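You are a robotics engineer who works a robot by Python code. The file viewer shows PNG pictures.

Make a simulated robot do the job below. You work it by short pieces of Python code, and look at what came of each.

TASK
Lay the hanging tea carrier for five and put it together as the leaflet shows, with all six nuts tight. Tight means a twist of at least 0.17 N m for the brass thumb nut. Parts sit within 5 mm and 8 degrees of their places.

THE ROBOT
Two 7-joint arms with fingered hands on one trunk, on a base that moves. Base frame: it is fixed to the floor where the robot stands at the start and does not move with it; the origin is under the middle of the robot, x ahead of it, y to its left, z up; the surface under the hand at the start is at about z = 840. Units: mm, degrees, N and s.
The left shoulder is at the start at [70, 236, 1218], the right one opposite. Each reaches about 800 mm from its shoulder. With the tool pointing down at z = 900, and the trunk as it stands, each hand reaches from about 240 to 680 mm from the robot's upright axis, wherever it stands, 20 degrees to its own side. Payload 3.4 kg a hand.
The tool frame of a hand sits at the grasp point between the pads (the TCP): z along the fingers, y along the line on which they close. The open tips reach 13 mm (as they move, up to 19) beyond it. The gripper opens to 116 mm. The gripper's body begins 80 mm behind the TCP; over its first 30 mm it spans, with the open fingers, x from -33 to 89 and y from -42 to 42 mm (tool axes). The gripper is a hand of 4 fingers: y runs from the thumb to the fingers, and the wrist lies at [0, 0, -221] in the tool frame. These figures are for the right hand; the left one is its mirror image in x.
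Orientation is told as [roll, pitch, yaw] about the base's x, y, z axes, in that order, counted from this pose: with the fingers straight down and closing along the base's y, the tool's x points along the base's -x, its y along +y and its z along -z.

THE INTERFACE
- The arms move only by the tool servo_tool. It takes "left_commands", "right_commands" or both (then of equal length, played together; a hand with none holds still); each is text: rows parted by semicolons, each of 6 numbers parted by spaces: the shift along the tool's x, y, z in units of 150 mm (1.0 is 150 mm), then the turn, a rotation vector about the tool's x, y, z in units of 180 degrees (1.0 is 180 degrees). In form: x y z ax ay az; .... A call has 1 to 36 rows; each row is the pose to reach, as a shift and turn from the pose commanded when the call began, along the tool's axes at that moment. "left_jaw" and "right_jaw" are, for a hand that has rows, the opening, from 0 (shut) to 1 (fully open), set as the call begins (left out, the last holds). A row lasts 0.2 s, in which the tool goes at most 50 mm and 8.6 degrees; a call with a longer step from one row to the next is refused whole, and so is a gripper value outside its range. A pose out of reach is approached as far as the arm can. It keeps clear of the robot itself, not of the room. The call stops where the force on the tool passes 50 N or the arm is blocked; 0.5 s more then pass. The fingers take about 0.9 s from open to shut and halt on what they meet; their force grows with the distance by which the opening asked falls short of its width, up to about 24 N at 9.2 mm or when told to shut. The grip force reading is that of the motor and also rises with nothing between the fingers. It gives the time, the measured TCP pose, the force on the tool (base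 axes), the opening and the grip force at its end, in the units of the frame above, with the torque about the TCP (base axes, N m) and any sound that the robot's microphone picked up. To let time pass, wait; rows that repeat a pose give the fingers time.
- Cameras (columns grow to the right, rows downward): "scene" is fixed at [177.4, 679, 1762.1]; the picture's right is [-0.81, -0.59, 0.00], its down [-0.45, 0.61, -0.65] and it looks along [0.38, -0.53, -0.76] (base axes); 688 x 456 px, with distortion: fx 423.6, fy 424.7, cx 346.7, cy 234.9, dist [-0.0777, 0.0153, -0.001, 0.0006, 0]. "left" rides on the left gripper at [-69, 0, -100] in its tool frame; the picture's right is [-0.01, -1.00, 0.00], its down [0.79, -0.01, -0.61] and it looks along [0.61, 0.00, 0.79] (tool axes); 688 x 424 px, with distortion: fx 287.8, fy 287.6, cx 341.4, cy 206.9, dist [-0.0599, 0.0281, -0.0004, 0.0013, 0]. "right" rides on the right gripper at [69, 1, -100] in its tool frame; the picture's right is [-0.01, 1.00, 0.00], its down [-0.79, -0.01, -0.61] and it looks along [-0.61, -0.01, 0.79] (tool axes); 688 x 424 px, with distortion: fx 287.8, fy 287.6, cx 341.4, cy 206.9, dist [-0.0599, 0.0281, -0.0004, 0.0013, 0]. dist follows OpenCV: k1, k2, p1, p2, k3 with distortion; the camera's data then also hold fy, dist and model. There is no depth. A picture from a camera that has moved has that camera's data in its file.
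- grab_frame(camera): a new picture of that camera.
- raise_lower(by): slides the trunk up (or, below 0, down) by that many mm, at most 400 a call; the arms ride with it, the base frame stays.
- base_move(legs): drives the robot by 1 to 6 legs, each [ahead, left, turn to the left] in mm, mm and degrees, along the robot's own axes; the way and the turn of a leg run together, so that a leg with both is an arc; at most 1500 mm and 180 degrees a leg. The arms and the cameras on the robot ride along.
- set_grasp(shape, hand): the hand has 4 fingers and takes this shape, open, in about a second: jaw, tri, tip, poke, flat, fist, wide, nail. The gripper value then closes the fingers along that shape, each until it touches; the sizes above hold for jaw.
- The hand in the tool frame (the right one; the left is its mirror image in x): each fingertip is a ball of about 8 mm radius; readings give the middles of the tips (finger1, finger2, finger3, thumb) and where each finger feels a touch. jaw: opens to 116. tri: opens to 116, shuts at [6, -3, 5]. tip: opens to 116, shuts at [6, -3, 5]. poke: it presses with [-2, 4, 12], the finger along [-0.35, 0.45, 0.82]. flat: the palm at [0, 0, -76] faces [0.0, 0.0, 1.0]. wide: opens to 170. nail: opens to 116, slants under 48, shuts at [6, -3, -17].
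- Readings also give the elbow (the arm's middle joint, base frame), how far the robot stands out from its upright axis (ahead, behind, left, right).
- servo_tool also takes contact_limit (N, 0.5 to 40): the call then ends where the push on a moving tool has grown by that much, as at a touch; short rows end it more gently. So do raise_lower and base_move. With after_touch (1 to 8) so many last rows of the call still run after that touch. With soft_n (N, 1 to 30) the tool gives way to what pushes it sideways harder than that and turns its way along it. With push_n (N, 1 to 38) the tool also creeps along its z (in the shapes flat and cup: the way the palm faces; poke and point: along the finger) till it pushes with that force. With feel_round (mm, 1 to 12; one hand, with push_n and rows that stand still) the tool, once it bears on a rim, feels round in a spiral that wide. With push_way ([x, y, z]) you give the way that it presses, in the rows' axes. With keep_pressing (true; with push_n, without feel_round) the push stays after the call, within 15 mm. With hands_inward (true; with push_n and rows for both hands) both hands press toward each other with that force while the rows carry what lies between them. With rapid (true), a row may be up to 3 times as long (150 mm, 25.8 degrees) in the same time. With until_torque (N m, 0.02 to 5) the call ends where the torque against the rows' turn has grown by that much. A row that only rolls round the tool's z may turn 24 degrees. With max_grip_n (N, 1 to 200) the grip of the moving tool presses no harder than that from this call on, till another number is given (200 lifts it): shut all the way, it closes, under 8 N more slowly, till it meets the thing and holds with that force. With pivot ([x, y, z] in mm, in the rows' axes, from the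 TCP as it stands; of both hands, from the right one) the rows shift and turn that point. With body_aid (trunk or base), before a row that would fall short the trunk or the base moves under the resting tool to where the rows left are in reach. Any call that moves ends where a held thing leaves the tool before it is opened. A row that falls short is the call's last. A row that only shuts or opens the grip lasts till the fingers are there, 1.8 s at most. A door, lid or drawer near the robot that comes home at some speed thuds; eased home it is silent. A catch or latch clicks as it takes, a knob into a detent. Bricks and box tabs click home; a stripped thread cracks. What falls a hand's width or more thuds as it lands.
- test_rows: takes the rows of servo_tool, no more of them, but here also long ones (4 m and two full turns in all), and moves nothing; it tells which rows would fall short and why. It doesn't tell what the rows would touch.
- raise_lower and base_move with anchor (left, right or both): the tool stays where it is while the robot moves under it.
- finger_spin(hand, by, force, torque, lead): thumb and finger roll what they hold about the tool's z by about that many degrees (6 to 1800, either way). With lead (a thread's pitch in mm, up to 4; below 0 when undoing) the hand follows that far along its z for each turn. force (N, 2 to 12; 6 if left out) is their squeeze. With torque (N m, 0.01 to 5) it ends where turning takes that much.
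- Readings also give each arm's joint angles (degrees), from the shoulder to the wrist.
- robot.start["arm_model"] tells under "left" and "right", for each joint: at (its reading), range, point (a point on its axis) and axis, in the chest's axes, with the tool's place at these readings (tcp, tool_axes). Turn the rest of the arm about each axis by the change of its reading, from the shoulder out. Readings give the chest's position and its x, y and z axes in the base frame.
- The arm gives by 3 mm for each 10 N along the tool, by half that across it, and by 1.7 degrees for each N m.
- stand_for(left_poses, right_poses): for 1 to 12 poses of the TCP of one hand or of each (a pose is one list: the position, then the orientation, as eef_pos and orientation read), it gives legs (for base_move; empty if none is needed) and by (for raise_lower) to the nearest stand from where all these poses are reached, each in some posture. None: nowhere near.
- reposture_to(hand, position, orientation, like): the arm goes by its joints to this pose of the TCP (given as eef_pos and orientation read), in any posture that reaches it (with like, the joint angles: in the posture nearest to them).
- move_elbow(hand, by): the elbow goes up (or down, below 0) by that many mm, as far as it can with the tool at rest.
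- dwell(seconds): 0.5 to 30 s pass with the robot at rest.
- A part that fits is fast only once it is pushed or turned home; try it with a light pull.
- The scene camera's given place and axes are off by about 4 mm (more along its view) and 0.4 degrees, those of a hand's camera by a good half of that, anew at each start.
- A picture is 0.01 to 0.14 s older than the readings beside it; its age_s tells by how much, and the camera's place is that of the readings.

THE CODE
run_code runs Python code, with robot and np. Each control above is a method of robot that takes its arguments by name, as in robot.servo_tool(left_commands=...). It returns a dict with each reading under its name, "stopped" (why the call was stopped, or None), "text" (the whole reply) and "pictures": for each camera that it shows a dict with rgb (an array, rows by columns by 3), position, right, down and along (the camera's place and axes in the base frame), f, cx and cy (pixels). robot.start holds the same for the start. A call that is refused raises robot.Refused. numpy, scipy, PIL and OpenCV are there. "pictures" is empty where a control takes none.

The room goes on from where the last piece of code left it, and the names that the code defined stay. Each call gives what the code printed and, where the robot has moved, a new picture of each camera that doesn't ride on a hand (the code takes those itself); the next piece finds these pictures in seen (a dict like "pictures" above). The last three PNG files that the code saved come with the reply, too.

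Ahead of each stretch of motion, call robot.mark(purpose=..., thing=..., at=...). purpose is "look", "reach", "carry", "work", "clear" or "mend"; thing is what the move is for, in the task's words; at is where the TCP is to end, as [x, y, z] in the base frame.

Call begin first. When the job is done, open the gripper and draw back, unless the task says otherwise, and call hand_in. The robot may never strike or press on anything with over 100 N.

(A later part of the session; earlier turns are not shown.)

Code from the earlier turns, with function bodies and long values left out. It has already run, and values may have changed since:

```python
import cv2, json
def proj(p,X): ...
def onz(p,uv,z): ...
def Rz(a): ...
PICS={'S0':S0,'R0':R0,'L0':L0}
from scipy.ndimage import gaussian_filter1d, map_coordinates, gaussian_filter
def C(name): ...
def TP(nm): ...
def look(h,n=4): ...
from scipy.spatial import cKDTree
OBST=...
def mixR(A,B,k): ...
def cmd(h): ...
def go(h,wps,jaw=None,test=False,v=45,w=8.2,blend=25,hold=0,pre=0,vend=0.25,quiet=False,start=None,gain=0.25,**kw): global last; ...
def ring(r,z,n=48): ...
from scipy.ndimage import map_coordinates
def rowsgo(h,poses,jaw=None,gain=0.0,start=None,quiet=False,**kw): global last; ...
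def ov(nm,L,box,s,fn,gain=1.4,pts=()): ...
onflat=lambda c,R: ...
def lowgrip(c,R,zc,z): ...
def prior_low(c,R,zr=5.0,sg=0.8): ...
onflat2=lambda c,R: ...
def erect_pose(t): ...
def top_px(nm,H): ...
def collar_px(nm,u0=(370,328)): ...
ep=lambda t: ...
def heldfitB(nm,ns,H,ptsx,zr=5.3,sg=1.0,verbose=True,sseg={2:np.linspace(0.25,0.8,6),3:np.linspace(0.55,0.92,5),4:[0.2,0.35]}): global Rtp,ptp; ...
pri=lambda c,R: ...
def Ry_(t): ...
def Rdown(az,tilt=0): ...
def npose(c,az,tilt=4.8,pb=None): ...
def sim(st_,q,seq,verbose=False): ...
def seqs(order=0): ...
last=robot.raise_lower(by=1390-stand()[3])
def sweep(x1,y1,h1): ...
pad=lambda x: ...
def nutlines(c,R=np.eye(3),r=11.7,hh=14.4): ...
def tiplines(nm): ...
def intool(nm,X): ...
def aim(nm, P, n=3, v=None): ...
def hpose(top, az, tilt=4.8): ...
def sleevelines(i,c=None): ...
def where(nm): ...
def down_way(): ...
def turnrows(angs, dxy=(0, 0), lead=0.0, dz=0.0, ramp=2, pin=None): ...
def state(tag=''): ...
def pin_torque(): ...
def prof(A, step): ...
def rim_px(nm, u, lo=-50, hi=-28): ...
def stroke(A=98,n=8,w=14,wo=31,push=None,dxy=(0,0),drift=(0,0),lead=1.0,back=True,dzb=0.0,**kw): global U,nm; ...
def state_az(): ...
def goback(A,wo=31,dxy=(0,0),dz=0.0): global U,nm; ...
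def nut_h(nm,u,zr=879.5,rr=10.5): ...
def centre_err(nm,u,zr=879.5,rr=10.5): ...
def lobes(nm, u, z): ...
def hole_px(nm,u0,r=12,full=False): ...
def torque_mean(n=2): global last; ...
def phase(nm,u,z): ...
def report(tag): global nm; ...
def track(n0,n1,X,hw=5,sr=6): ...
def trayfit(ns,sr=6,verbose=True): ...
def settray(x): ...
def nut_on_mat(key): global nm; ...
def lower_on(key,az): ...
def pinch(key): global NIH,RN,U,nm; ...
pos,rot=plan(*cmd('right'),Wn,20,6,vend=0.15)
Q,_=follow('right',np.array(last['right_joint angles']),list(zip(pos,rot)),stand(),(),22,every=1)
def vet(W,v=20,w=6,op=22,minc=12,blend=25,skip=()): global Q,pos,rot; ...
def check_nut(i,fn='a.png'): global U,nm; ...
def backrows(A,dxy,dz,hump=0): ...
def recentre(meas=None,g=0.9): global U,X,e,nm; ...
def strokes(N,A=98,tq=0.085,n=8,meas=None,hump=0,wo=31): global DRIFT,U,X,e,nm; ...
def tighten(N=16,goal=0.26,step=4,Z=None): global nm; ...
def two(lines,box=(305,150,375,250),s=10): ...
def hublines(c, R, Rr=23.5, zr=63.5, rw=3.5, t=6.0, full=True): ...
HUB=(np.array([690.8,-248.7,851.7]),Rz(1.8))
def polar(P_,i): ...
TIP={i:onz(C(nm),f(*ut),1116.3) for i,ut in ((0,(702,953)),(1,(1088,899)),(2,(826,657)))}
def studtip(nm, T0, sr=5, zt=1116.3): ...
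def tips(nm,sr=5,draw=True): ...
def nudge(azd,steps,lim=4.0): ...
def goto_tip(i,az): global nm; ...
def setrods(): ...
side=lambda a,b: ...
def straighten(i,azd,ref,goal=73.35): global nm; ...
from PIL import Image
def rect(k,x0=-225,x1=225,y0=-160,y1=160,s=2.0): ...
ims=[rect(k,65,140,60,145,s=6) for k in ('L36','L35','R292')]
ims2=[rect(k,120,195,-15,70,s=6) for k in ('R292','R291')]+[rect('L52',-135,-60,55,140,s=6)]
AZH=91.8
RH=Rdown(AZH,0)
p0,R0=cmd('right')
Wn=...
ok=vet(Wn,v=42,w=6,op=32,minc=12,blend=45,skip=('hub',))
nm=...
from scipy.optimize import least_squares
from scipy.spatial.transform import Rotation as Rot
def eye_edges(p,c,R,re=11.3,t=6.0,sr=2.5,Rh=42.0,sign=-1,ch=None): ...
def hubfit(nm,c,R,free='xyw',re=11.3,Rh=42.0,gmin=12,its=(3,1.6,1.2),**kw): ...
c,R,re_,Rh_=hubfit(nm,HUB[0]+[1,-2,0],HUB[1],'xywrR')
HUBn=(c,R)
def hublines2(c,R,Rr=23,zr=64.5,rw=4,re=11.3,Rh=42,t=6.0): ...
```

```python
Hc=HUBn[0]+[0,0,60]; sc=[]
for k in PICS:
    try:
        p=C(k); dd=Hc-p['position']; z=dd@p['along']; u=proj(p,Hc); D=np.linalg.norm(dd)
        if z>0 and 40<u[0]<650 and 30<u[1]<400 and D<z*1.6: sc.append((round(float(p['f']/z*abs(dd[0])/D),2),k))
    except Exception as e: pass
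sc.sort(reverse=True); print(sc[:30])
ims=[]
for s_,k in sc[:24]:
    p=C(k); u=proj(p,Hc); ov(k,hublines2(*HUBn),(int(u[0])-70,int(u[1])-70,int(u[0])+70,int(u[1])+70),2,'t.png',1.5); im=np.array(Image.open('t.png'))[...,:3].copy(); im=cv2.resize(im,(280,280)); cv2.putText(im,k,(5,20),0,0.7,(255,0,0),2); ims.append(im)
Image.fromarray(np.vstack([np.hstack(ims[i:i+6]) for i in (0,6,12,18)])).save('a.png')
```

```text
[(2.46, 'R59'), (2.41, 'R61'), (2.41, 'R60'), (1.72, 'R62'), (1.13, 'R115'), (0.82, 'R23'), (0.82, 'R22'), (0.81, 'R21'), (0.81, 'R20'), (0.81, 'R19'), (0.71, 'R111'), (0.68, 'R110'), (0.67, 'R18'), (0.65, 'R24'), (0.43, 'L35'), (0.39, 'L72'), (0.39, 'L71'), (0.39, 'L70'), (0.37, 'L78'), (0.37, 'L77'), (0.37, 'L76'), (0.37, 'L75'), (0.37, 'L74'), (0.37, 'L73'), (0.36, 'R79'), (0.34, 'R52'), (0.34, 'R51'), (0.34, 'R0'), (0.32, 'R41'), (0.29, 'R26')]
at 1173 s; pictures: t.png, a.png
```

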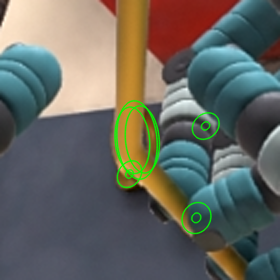

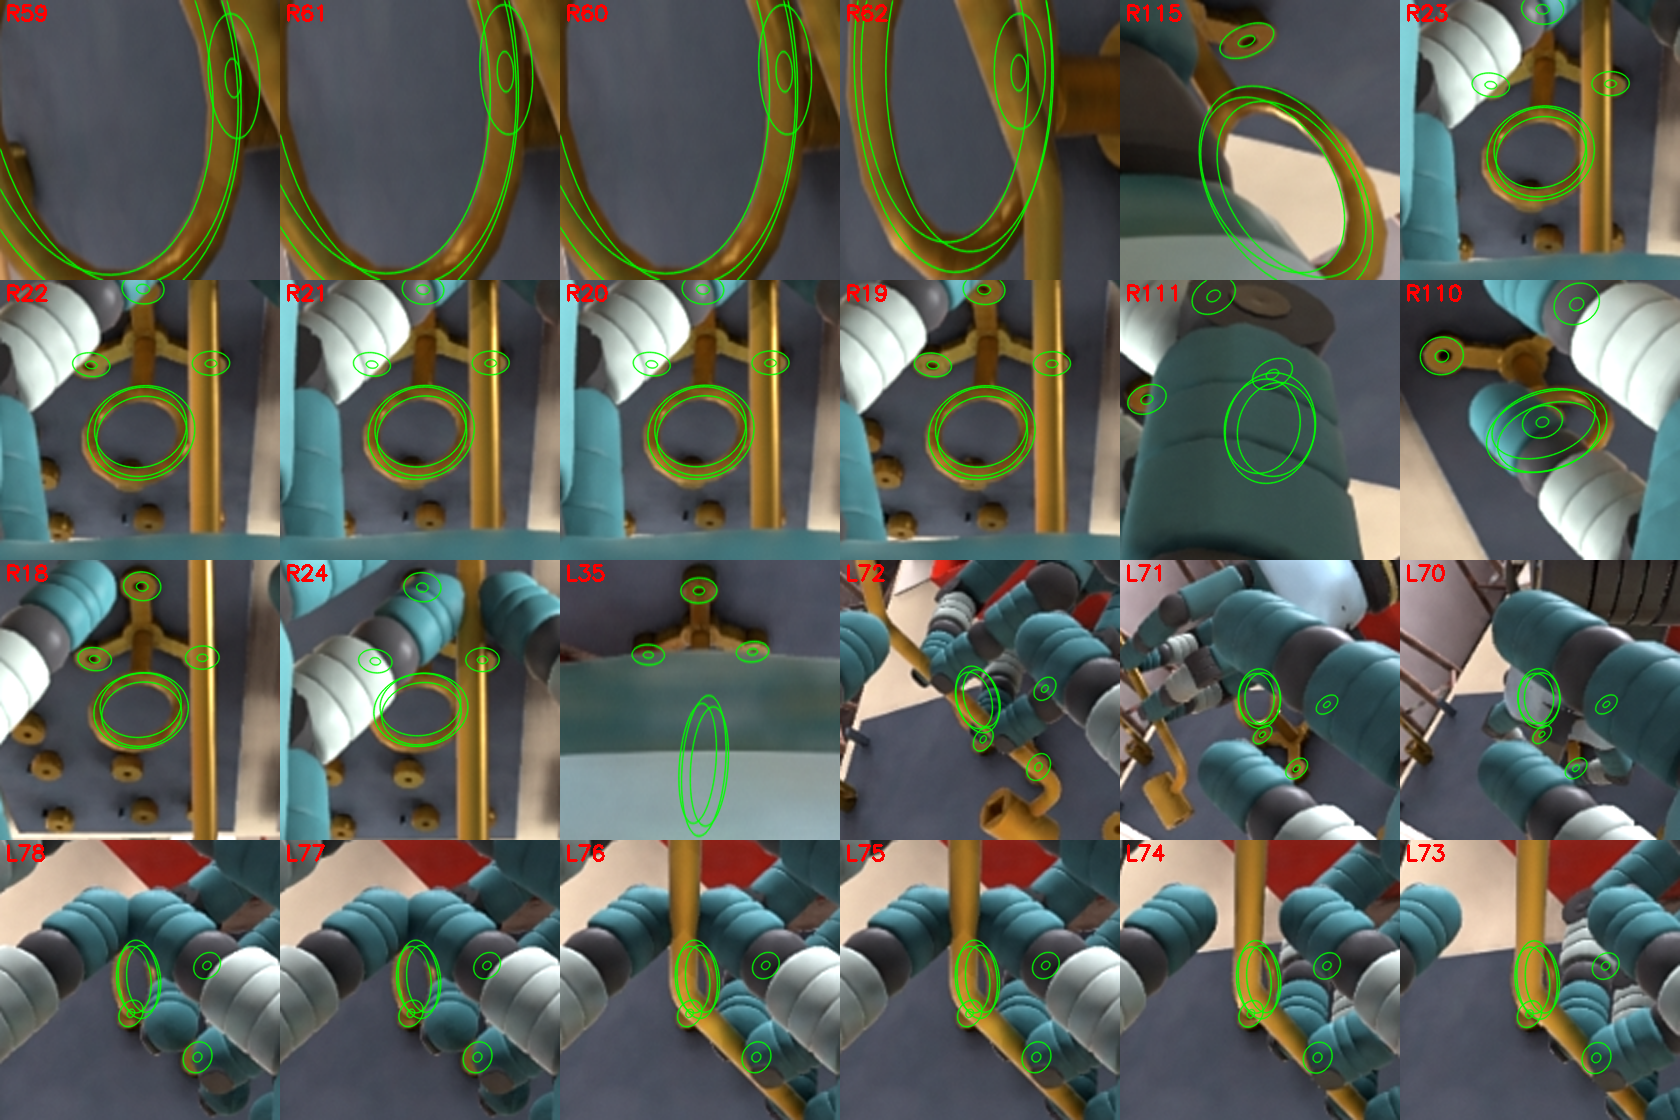

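```python
def torus_sil(p,c,R,Rr,zr,rw):
    th=np.linspace(0,2*np.pi,100); K=c+np.c_[0*th,Rr*np.cos(th),zr+Rr*np.sin(th)]@R.T; T=np.c_[0*th,-np.sin(th),np.cos(th)]@R.T; N=np.cross(T,K-p['position']); N/=np.linalg.norm(N,axis=1)[:,None]
    return [K+rw*N,K-rw*N]
ims=[]
for k,hw,s in (('R20',60,5),('R62',150,2),('R115',100,3)):
    p=C(k); u=proj(p,Hc-[0,0,15]); ov(k,hublines2(*HUBn)[:6]+torus_sil(p,*HUBn,23,66,4),(int(u[0])-hw,int(u[1])-hw,int(u[0])+hw,int(u[1])+hw),s,'t.png',1.6); ims.append(cv2.resize(np.array(Image.open('t.png'))[...,:3],(600,600)))
Image.fromarray(np.hstack(ims)).save('a.png')
ov(nm,torus_sil(C(nm),*HUBn,23,66,4),(310,80,375,225),8,'t.png',1.6)
```

```text
at 1173 s; pictures: a.png, t.png
```

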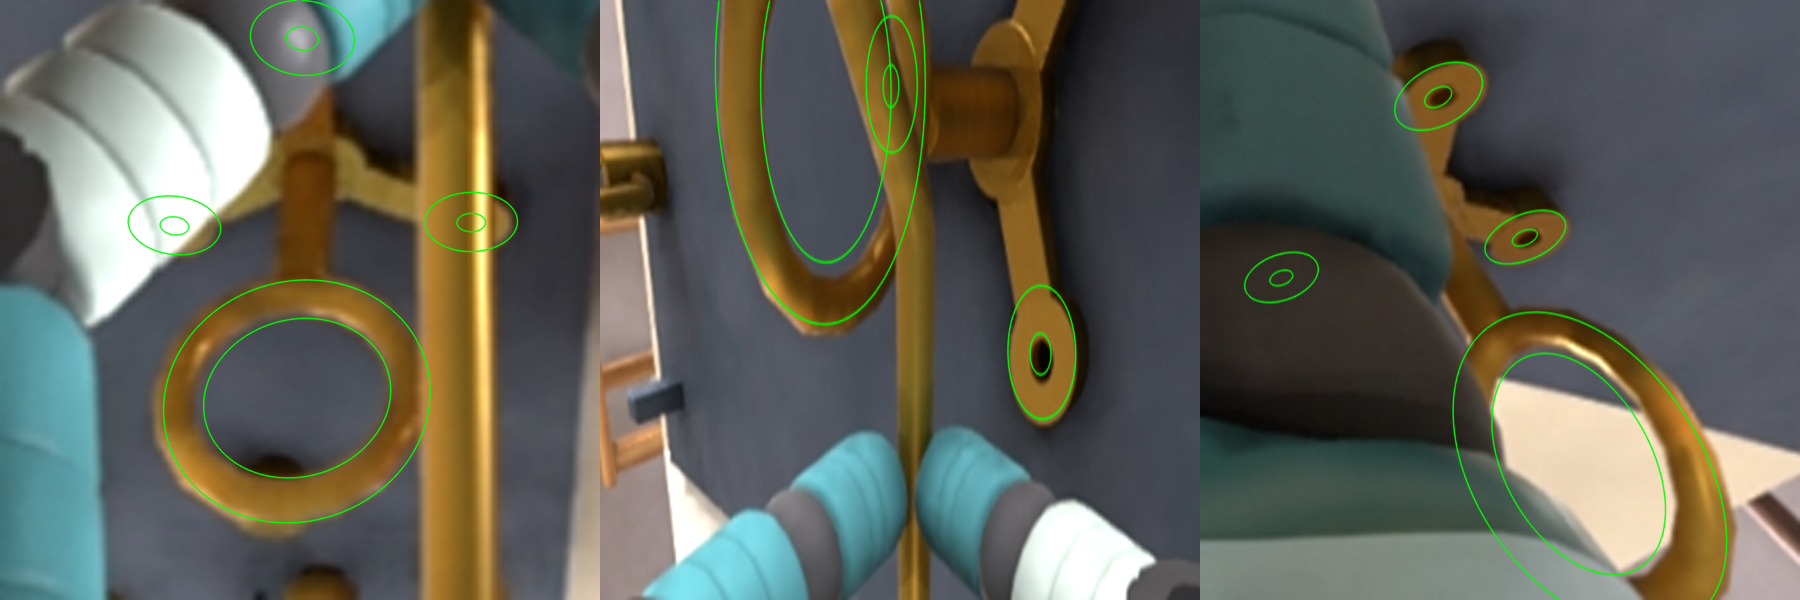

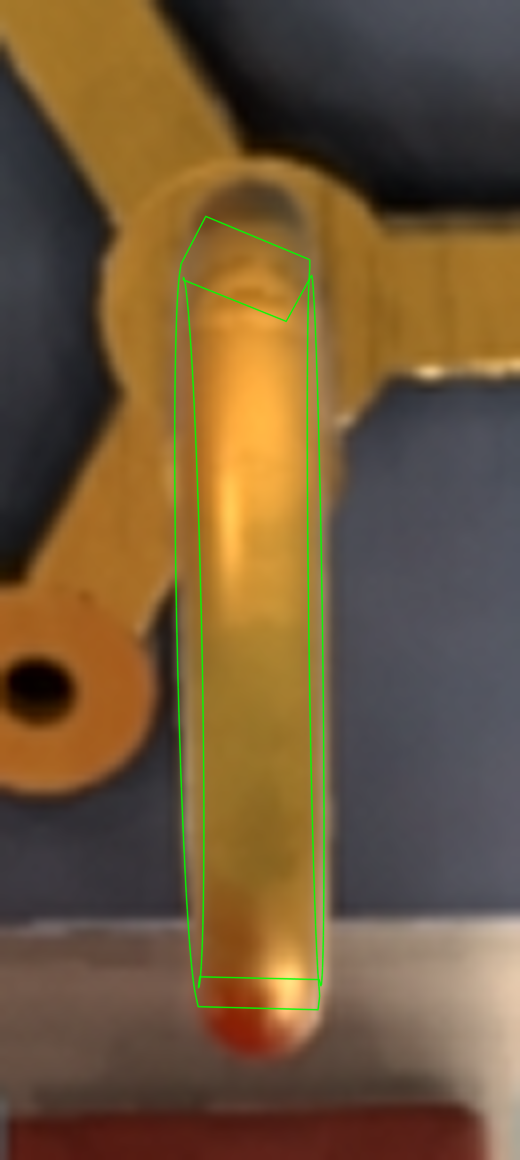

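```python
RH=Rdown(92.3,0); Pg=(np.array([*HUBn[0][:2],932.0])-RH@[-0.25,-0.5,4.5],RH)
go('right',[aim(nm,Pg)],jaw=20,v=8,gain=0,hold=1,contact_limit=4)
nm=look('right',4); c,R,_,_=hubfit(nm,*HUBn,'xyzw',re=10.6,Rh=42); print(intool(nm,c),intool(nm,c+[0,0,65]),last['right_fingertips'])
ov(nm,hublines2(c,R,Rr=24,zr=65,re=10.6),(230,20,450,290),4,'a.png',1.5)
```

```text
t 1174.9 stopped None base [116.2, 116.5, 18.6] chest z 1391.9
right [691.2, -250.3, 935.1] [0.0, 0.1, -87.7] F [-0.1, -0.3, 0.4] T [-0.03, 0.01, 0.0] w 19.6 g 0.1 q [57.9, 68.1, -91.4, 63.8, -86.6, 56.6, -169.1]
  >> stops so far: 1
  err [ 0.1   0.42 -2.5 ]
n [20, 27, 21] mad 0.15 c [ 691.51 -251.57  852.8 ] rpy [0.   0.   2.24] re 10.6 Rh 42.0
[-1.2  -0.83 81.93] [-1.07 -0.75 16.93] [[19.5, 18.4, 5.4], [-18.9, 17.3, 5.2], [-19.2, -18.0, 5.2], [17.9, -18.0, 5.3]]
at 1175 s; pictures: scene, a.png
```

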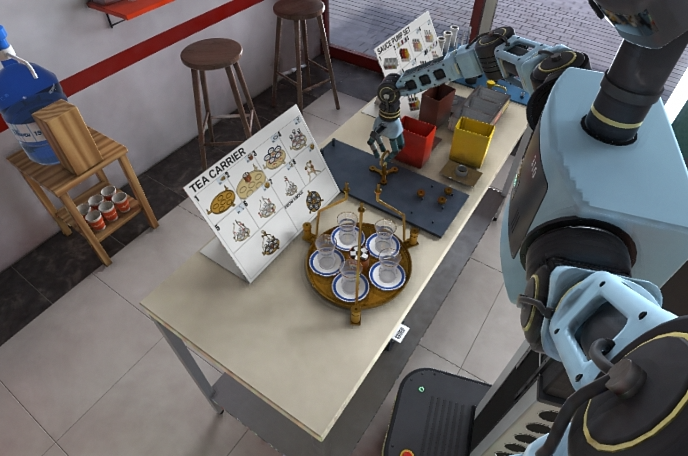

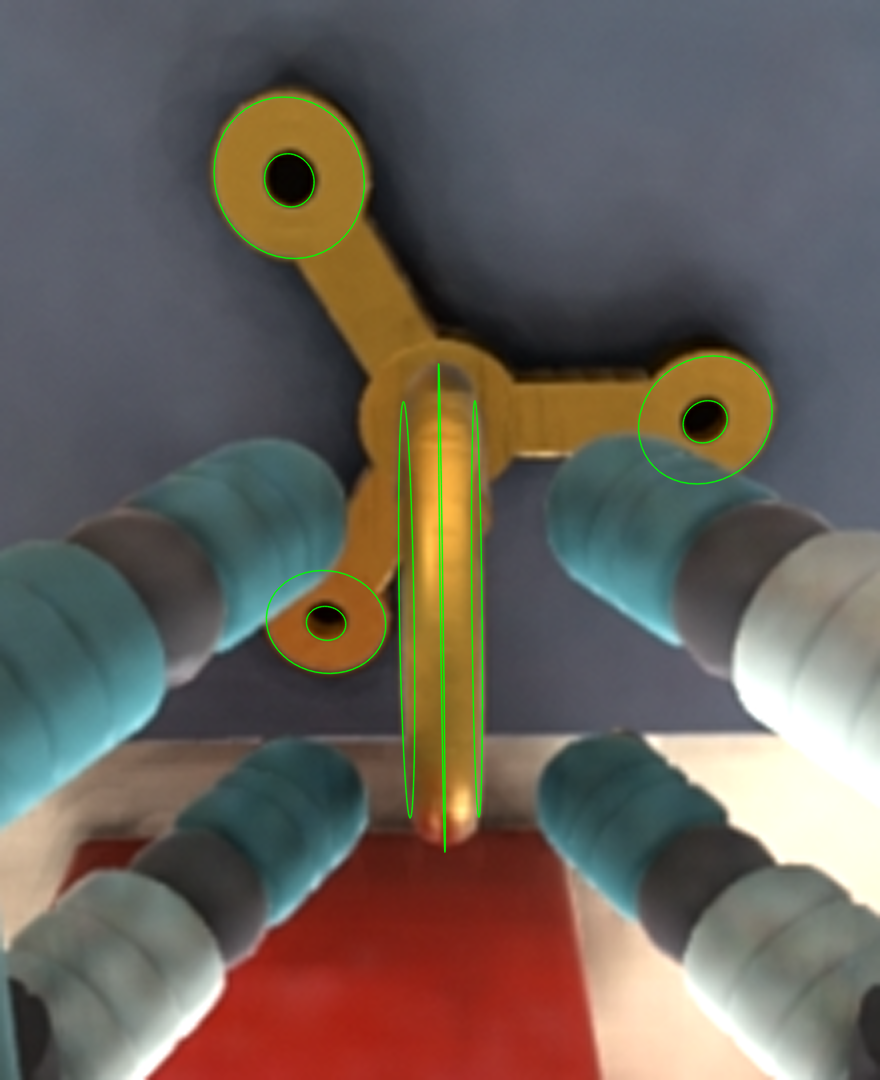

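```python
pc,Rc=cmd('right'); P_=pc+Rc@[-0.8,0,0]
rowsgo('right',[(P_,Rc)]*5,jaw=0,max_grip_n=16); print(last['right_fingertips'],last.get('right_touch'))
nm=look('right',3); c,R,_,_=hubfit(nm,c,R,'xyzw',re=10.6,Rh=42); print(intool(nm,c))
if 3<last['right_grip_width']<11:
    robot.mark(purpose='carry',thing='hub with ring',at=[552,93,1179])
    pc,Rc=cmd('right'); H0=(intool(nm,c),TP(nm)[1].T@R); rowsgo('right',[(pc+[0,0,z_],Rc) for z_ in (3,9,18,28,35,35,35)])
    print(last['right_fingertips'],last.get('right_touch'))
    nm=look('right',6); pT,RT=TP(nm); c,R,_,_=hubfit(nm,pT+RT@H0[0],RT@H0[1],'xyzw',re=10.6,Rh=42); print(intool(nm,c))
ov(nm,hublines2(c,R,Rr=23.5,zr=65,re=10.6),(230,20,450,290),4,'a.png',1.5)
```

```text
t 1176.4 stopped None base [116.2, 116.5, 18.6] chest z 1391.8
right [693.1, -249.9, 934.6] [0.0, 0.1, -87.6] F [0.3, 0.3, -0.5] T [0.0, 0.01, 0.03] w 4.0 g 16.3 q [57.8, 67.8, -91.3, 63.3, -86.4, 56.6, -169.5]
  >> stops so far: 1
  err [ 1.97  1.62 -3.01]
[[19.9, 10.2, 4.6], [-19.0, 8.4, 4.5], [-18.7, -9.4, 4.0], [17.8, -8.2, 3.8]] [[18.7, 5.6, 4.2], [-20.2, 4.0, 4.3], [-18.7, -4.1, 4.2], [19.1, -2.6, 4.3]]
n [27, 27, 12] mad 0.156 c [ 693.86 -250.19  853.54] rpy [0.   0.   1.51] re 10.6 Rh 42.0
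[ 0.08 -0.4  80.96]
t 1177.9 stopped None base [116.2, 116.5, 18.6] chest z 1391.9
right [691.8, -249.9, 970.5] [0.1, 0.1, -87.6] F [-0.4, 1.0, -2.3] T [0.04, 0.0, -0.01] w 3.9 g 16.4 q [61.2, 72.6, -90.0, 70.1, -88.5, 61.0, -166.9]
  >> stops so far: 1
  err [ 0.67  1.62 -2.11]
[[19.9, 10.2, 4.6], [-19.0, 8.4, 4.5], [-18.7, -9.4, 4.0], [17.8, -8.2, 3.8]] [[18.6, 4.8, 3.5], [-19.5, 3.8, 4.3], [-18.7, -4.7, 4.0], [19.4, -2.3, 3.7]]
n [27, 27, 11] mad 0.141 c [ 692.64 -249.61  889.84] rpy [ 0.01 -0.08  1.6 ] re 10.6 Rh 42.0
[ 0.15 -0.53 81.31]
at 1178 s; pictures: scene, a.png
```

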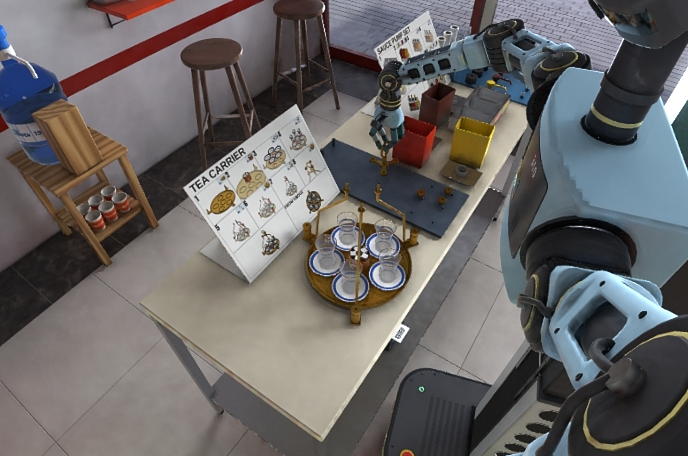

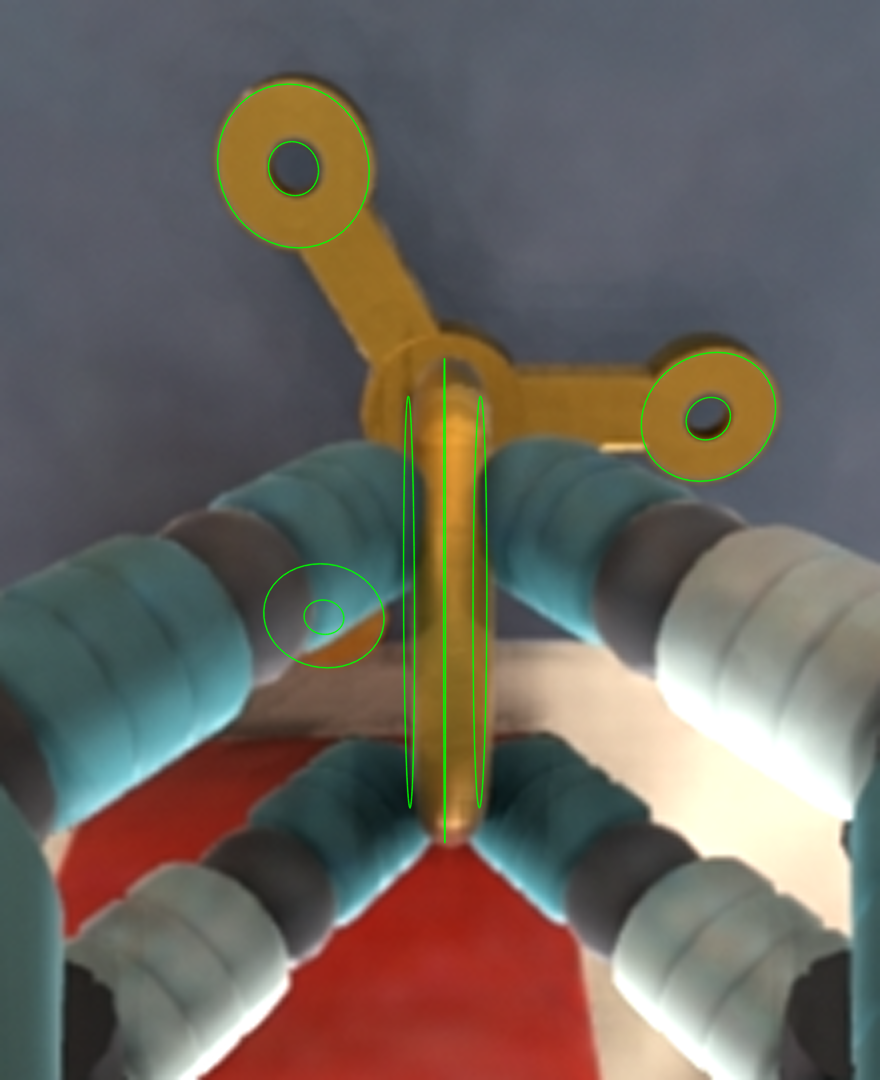

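```python
HH=(intool(nm,c),TP(nm)[1].T@R); HPIC=nm
def hubgoal():
    T=np.array([TIP[i][:2] for i in range(3)]); m=T.mean(0); a=np.degrees(np.angle(sum(complex(*(T[i]-m))*np.exp(-2j*np.pi*i/3) for i in range(3))))
    return m,a
def hubpose(c,yaw): Rt=Rz(yaw)@HH[1].T; return np.array(c,float)-Rt@HH[0],Rt
m,a=hubgoal(); print(m,a)
del OBST['hub']
P=hubpose([m[0]+20,m[1]-8,1116.3+28],a); p0,R0=cmd('right')
Wn=[(p0+[-8,10,130],R0),(np.array([640,-90,1222.]),P[1]),(P[0]+[14,-40,3],P[1]),P]
ok=vet(Wn,v=34,w=6,op=8,minc=25,blend=60)
hubcloud=np.vstack(hublines2(np.zeros(3),np.eye(3))); rel=HH[0]+hubcloud@HH[1].T
print([min((int(cKDTree(O).query(p_+rel@R_.T)[0].min()-6),k) for k,O in OBST.items()) for p_,R_ in zip(pos,rot)]); print(Q[::4].round())
```

```text
[552.08  93.52] 2.7293258339019086
18 rows; nearest [((65, 'red', 'dist'), 0), ((71, 'red', 'dist'), 1), ((89, 'red', 'dist'), 2)] q end [  87.   51.  -76.  114.  -87.  101. -101.] margin 5.0 every row is in reach
[(38, 'red'), (40, 'red'), (43, 'red'), (51, 'red'), (76, 'red'), (108, 'red'), (139, 'red'), (163, 'leaf1'), (162, 'P2'), (139, 'P2'), (115, 'P2'), (88, 'P2'), (62, 'P2'), (43, 'P2'), (36, 'P0'), (37, 'P0'), (31, 'P0'), (29, 'P0')]
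[[  61.   73.  -90.   70.  -88.   61. -167.]
 [  70.   83.  -86.   85.  -92.   75. -161.]
 [  79.   83.  -79.  102.  -91.   90. -146.]
 [  85.   72.  -75.  112.  -88.  100. -126.]
 [  86.   54.  -76.  115.  -87.  101. -104.]]
at 1178 s; pictures: scene
```

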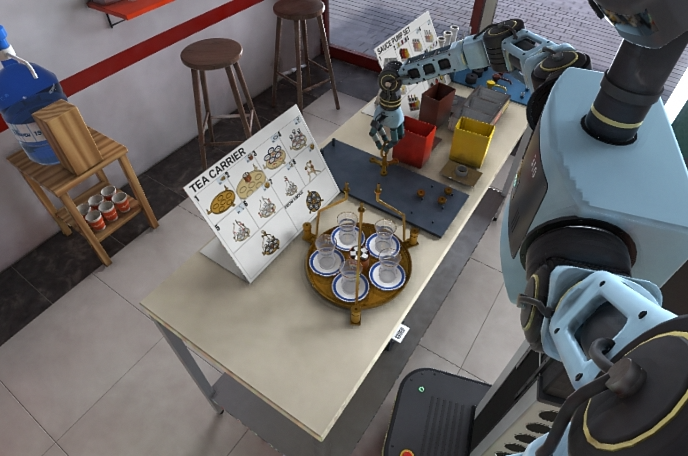

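```python
rowsgo('right',list(zip(pos,rot))+[(pos[-1],rot[-1])]); print(last['right_fingertips'],last.get('right_touch'))
nm=look('right',8); pT,RT=TP(nm)
def hubnow(nm): pT,RT=TP(nm); return pT+RT@HH[0],RT@HH[1]
def studl(T): return [T+ring(r_,z_) for r_,z_ in ((2,0),(3,-1.5),(7.7,-19.5))]
ov(nm,hublines2(*hubnow(nm),Rr=23.5,zr=65,re=10.6)[:6]+[l for i in range(3) for l in studl(TIP[i])],(240,10,440,210),6,'a.png',1.4)
```

```text
t 1182.8 stopped None base [116.2, 116.5, 18.6] chest z 1390.1
right [573.8, 82.8, 1228.9] [-0.2, 0.5, -86.2] F [0.1, -0.3, -3.0] T [-0.01, 0.0, 0.04] w 3.8 g 15.8 q [89.7, 51.5, -78.7, 114.2, -85.4, 99.6, -102.3]
  >> stops so far: 1
  err [ 1.26 -2.46  3.29]
[[19.1, 8.8, 3.4], [-19.0, 8.4, 4.5], [-18.7, -9.4, 4.0], [17.8, -8.2, 3.8]] [[19.2, 4.2, 3.2], [-18.4, 4.0, 4.6], [-17.2, -4.2, 3.9], [18.8, -2.9, 3.0]]
at 1183 s; pictures: scene, a.png
```

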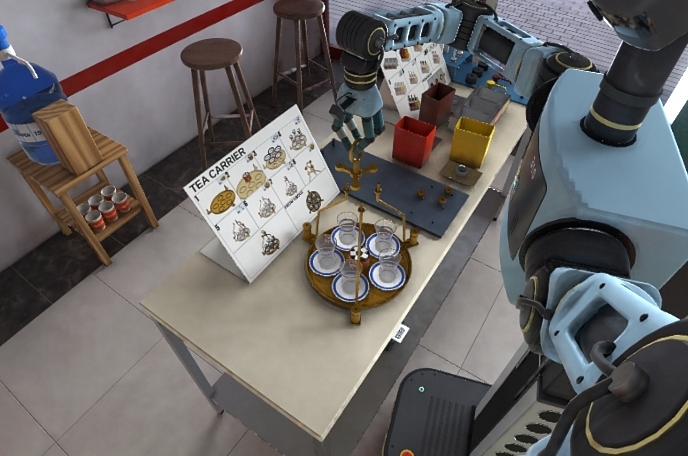

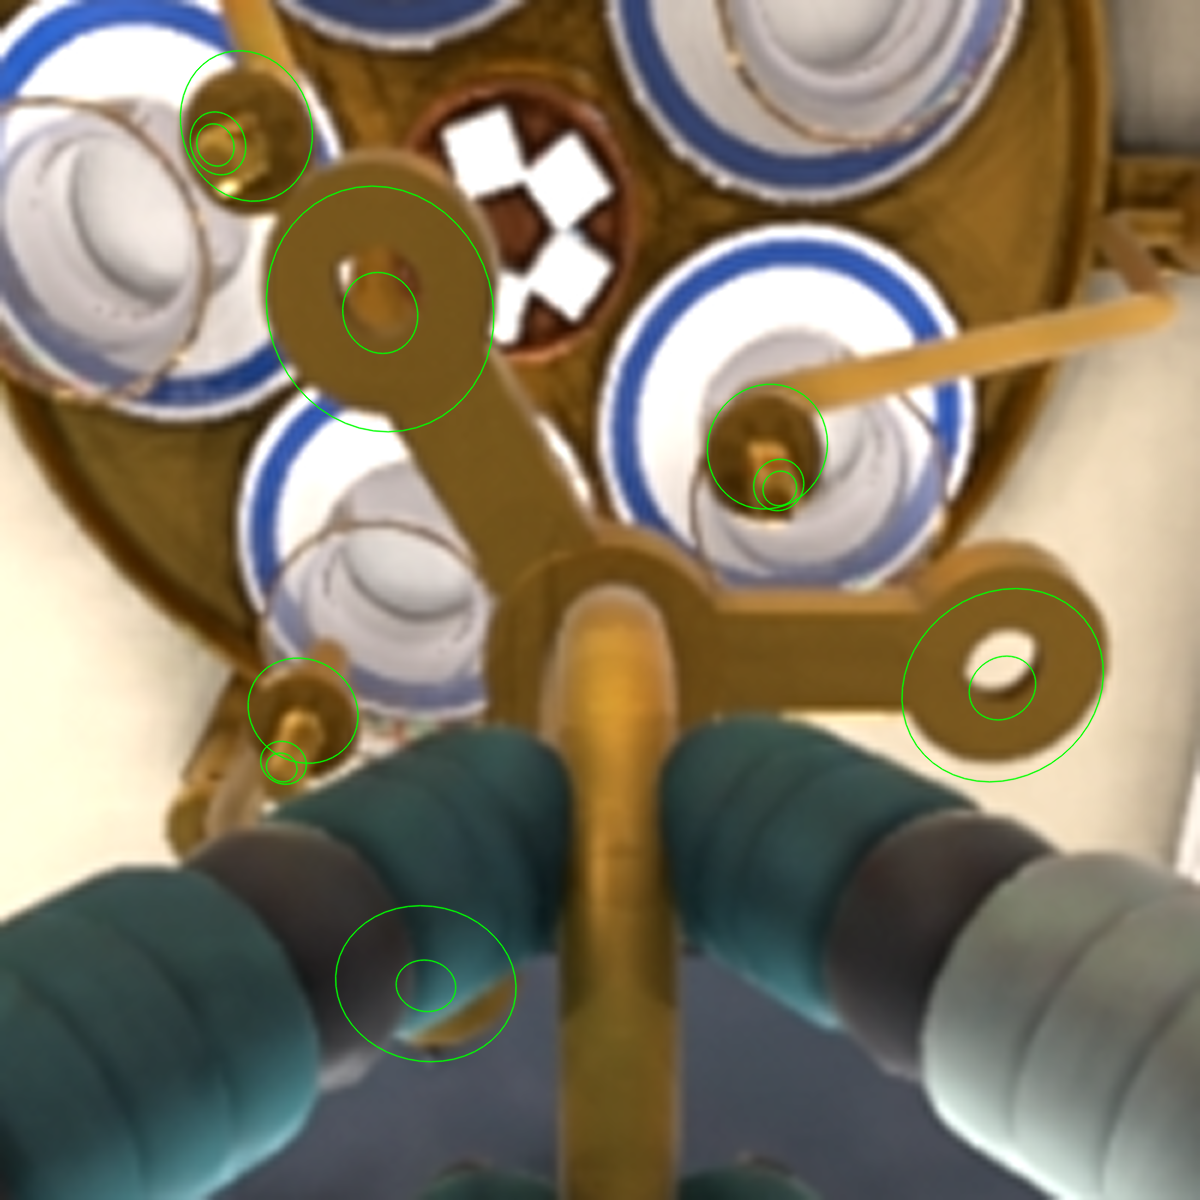

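```python
def ring_ends(nm,c,R,Rr=23.5,zr=65,rw=4):
    ov(nm,hublines2(c,R,Rr=Rr,zr=zr,re=10.6)[6:7],(320,95,370,240),7,'t.png',1.5); return np.array(Image.open('t.png'))[...,:3]
c0,R0h=hubnow(nm); RT=TP(nm)[1]
# tip by 1.6 deg about the tool's y through pair B
pv=TP(nm)[0]+RT@[-19,0,4.5]; dR=RT@Ry_(1.5)@RT.T
for sg in (1,-1):
    dR=RT@Ry_(1.5*sg)@RT.T; print(sg,intool(nm,pv+dR@(c0-pv)).round(2))
blue=lambda im:im[...,2]
dR=RT@Ry_(1.5)@RT.T; c1,R1=pv+dR@(c0-pv),dR@R0h
if intool(nm,c1)[0]<0: dR=dR.T; c1,R1=pv+dR@(c0-pv),dR@R0h
c2,R2,_,_=hubfit(nm,c1,R1,'xyzw',re=10.8,Rh=42,sign=1,ch=blue,gmin=25,its=(1.8,1.3,1.0)); print(intool(nm,c2))
ov(nm,hublines2(c2,R2,Rr=23.5,zr=65,re=10.8),(270,25,435,240),5,'b.png',1.5)
a_=ring_ends(HPIC,TP(HPIC)[0]+TP(HPIC)[1]@HH[0],TP(HPIC)[1]@HH[1]); b_=ring_ends(nm,c0,R0h); c_r=ring_ends(nm,c2,R2)
Image.fromarray(np.hstack([a_,b_,c_r])).save('a.png')
```

```text
1 [ 2.15 -0.53 80.78]
-1 [-1.87 -0.53 81.78]
n [25, 26, 0] mad 0.142 c [ 573.93   85.35 1146.03] rpy [1.88 0.25 3.49] re 10.8 Rh 42.0
[ 1.85 -0.29 82.23]
at 1183 s; pictures: b.png, t.png, a.png
```

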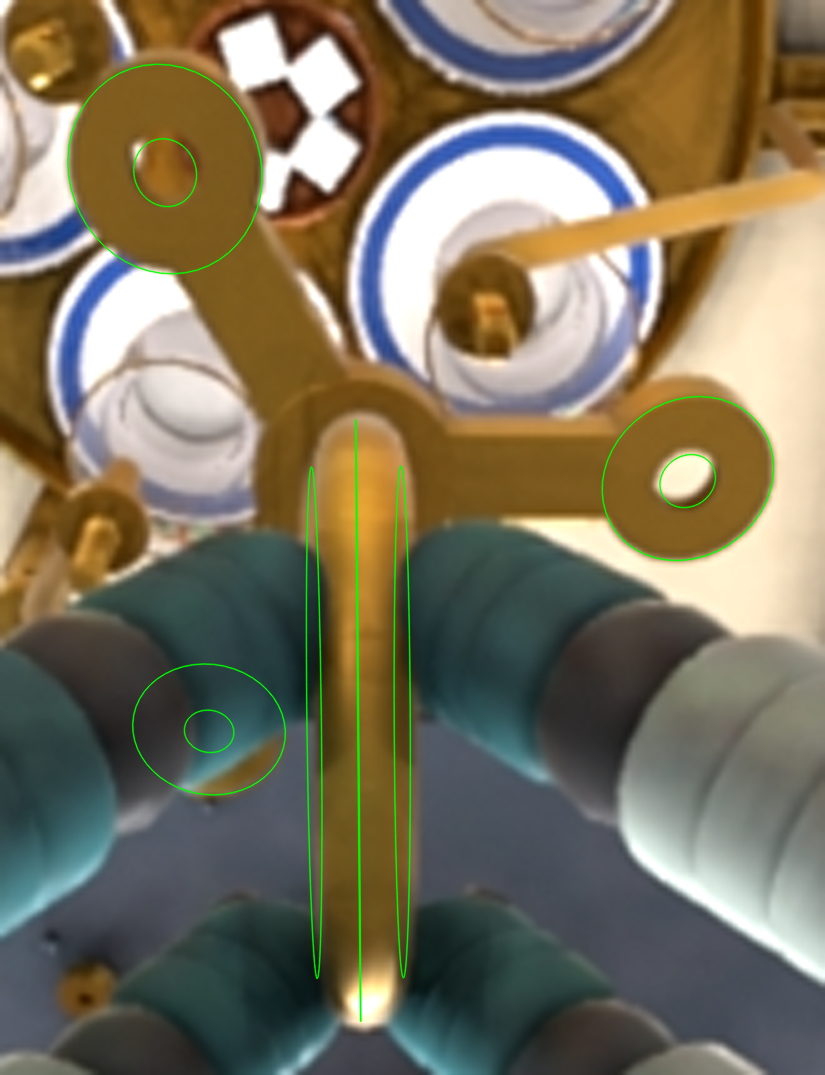

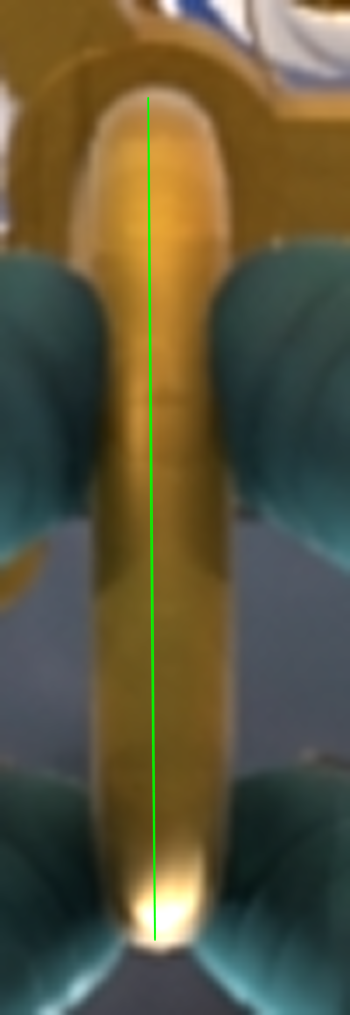

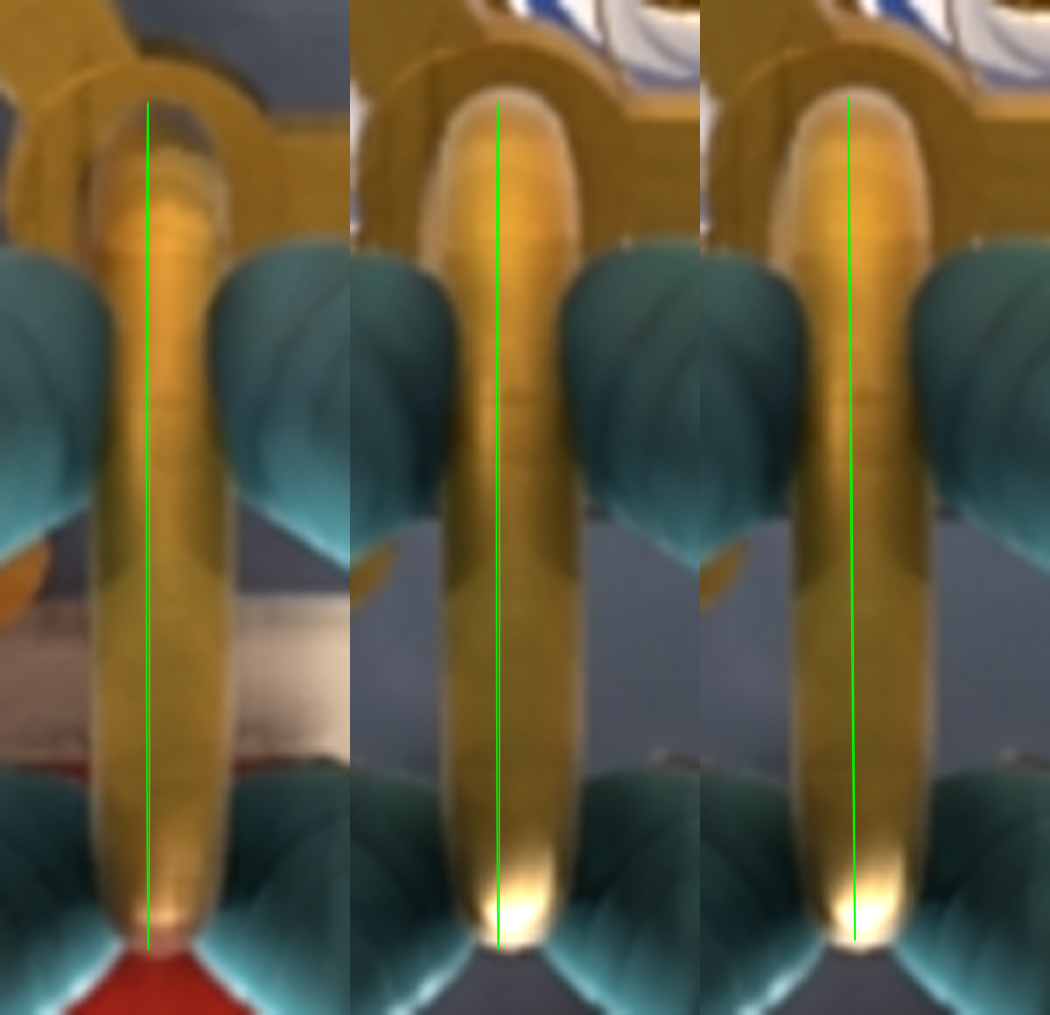

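```python
def collarfit(nm,T0,r=7.8,zt=1096.8,th=3.5,gmin=25):
    p=C(nm); im=p.get('flt',p['rgb']).astype(float); f=im[...,2]; c=np.array([*T0[:2],zt])
    for sr in (2.5,1.6,1.2):
        E=[]
        for a in np.arange(0,360,8):
            e=Rz(a)@[1,0,0]; z=-th if (p['position']-c)@e>r else 0; s=np.arange(-sr,sr,0.05); u=proj(p,c+[0,0,z]+(r+s)[:,None]*e)
            g=gaussian_filter1d(map_coordinates(f,u[:,::-1].T,order=3),5,order=1)*20; j=g.argmax()
            if 5<j<len(s)-6 and g[j]>gmin: E.append(onz(p,u[j],zt+z)[:2])
        E=np.array(E); s=least_squares(lambda x:np.linalg.norm(E-x,axis=1)-r,c[:2],loss='soft_l1',f_scale=0.15); c[:2]=s.x
    print('n',len(E),'mad',np.median(abs(s.fun)).round(2),'mean',np.median(s.fun).round(2),c.round(2))
    return c
CL={i:collarfit(nm,TIP[i]+[0,-1.7,0]) for i in range(3)}
print([np.linalg.norm(CL[a]-CL[b]).round(2) for a,b in ((0,1),(1,2),(2,0))])
ims=[]; p=C(nm)
for i in range(3):
    u=proj(p,CL[i]); ov(nm,studl(CL[i]+[0,0,19.5]),(int(u[0])-20,int(u[1])-20,int(u[0])+20,int(u[1])+24),14,'t.png',1.5); ims.append(np.array(Image.open('t.png')))
Image.fromarray(np.hstack(ims)).save('a.png')
```

```text
n 45 mad 0.28 mean -0.13 [ 593.68   93.79 1096.8 ]
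n 38 mad 0.1 mean -0.09 [ 529.48  126.53 1096.8 ]
n 22 mad 0.31 mean -0.21 [ 532.24   54.26 1096.8 ]
[np.float64(72.07), np.float64(72.31), np.float64(73.05)]
at 1183 s; pictures: t.png, a.png
```

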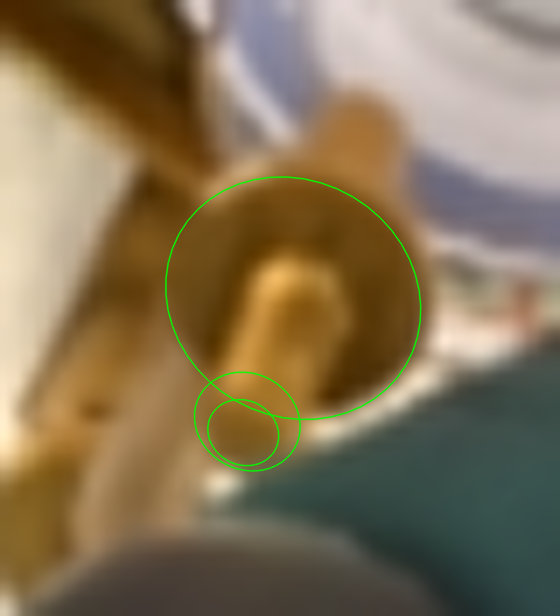

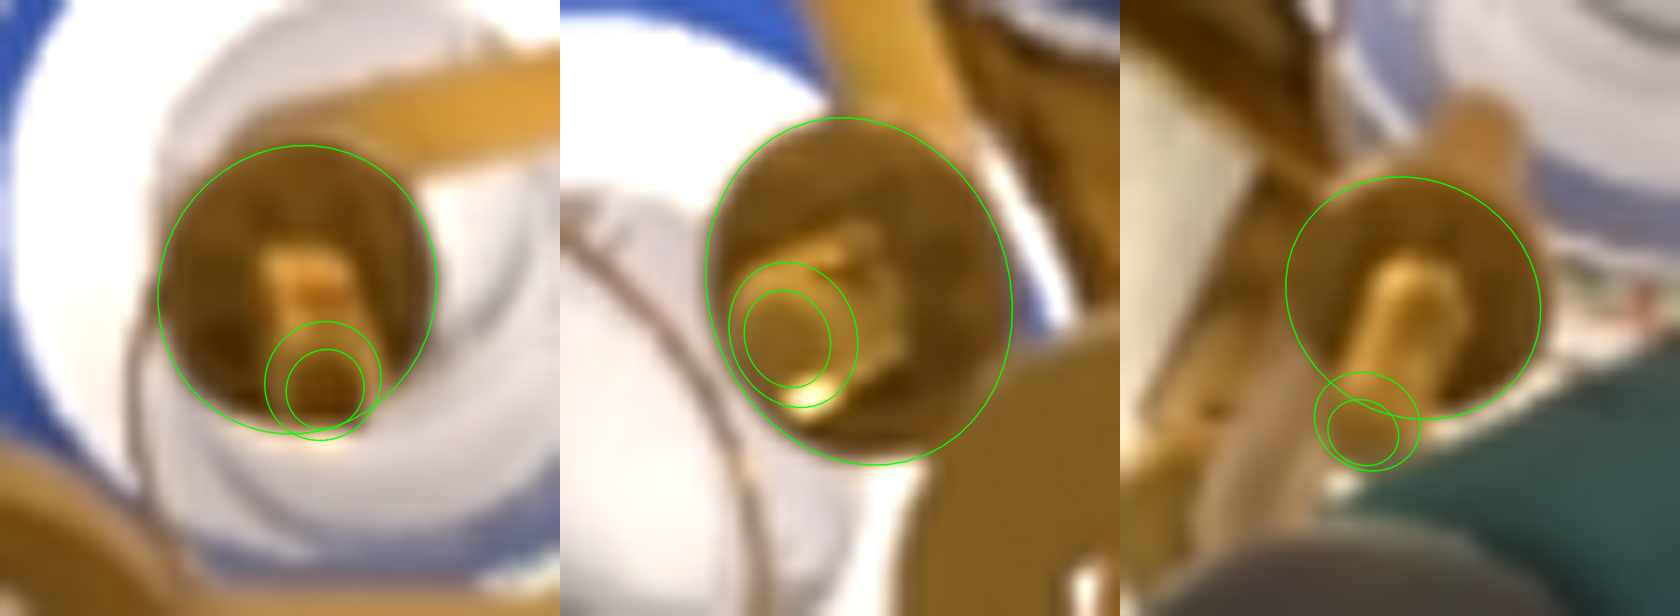

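```python
for i in range(3): TIP[i]=CL[i]+[0,0,19.5]
setrods(); RT=TP(nm)[1]; R2b=RT@Ry_(-0.3)@RT.T@R2; HH=(intool(nm,c2),RT.T@R2b); print(Rot.from_matrix(R2b).as_euler('xyz',degrees=True))
m,a=hubgoal(); print(m,a)
Pa=aim(nm,hubpose([*m,1116.3+13],a)); Pb=aim(nm,hubpose([*m,1116.3+5],a))
go('right',[Pa,Pb],v=7,w=2,blend=6,gain=0,hold=1,contact_limit=2.5); print(last['right_fingertips'],last.get('right_touch'))
def hubcheck(free='xyzw'):
    global nm,HH
    nm=look('right',8); c,R,_,_=hubfit(nm,*hubnow(nm),free,re=10.8,Rh=42,sign=1,ch=blue,gmin=25,its=(1.5,1.2,1.0)); print('in tool',intool(nm,c).round(2),'was',HH[0].round(2))
    print('holes minus tips',[(c+R@Rz(120*i)@[42,0,0]-TIP[i]).round(1).tolist() for i in range(3)])
    p=C(nm); ims=[]
    for i in (1,0):
        E=c+R@Rz(120*i)@[42,0,6]; u=proj(p,E)
        for L in ([E+ring(10.8,0)]+studl(TIP[i]),[]):
            ov(nm,L,(int(u[0])-30,int(u[1])-36,int(u[0])+30,int(u[1])+26),7,'t.png',1.6); ims.append(np.array(Image.open('t.png'))[...,:3])
    ov(nm,hublines2(c,R,Rr=23.5,zr=65,re=10.8)[:6]+[l for i in range(3) for l in studl(TIP[i])],(240,10,440,210),5,'t.png',1.4)
    Image.fromarray(np.hstack(ims)).save('a.png'); return c,R
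c,R=hubcheck()
```

```text
[1.58 0.25 3.49]
[551.8   91.52] 2.6406175157337675
t 1185.2 stopped None base [116.2, 116.5, 18.6] chest z 1390.1
right [550.6, 93.4, 1200.7] [0.1, -1.0, -87.0] F [1.4, 0.1, -2.0] T [-0.02, 0.0, -0.01] w 4.0 g 16.1 q [87.2, 49.9, -81.0, 118.5, -88.6, 97.9, -96.0]
  >> stops so far: 1
  err [ 0.69 -0.27 -0.22]
[[19.1, 8.8, 3.4], [-19.0, 8.4, 4.5], [-18.7, -9.4, 4.0], [19.1, -8.2, 3.5]] [[20.0, 4.4, 2.9], [-18.4, 3.8, 4.0], [-18.6, -4.2, 5.0], [20.4, -3.4, 3.3]]
n [20, 26, 0] mad 0.104 c [ 551.5    94.37 1118.37] rpy [ 0.1  -0.09  2.19] re 10.8 Rh 42.0
in tool [ 2.49 -0.09 81.72] was [ 1.85 -0.29 82.23]
holes minus tips [[-0.2, 2.2, 2.1], [-0.4, 3.4, 2.1], [-0.3, 3.0, 2.0]]
at 1185 s; pictures: scene, t.png, a.png
```

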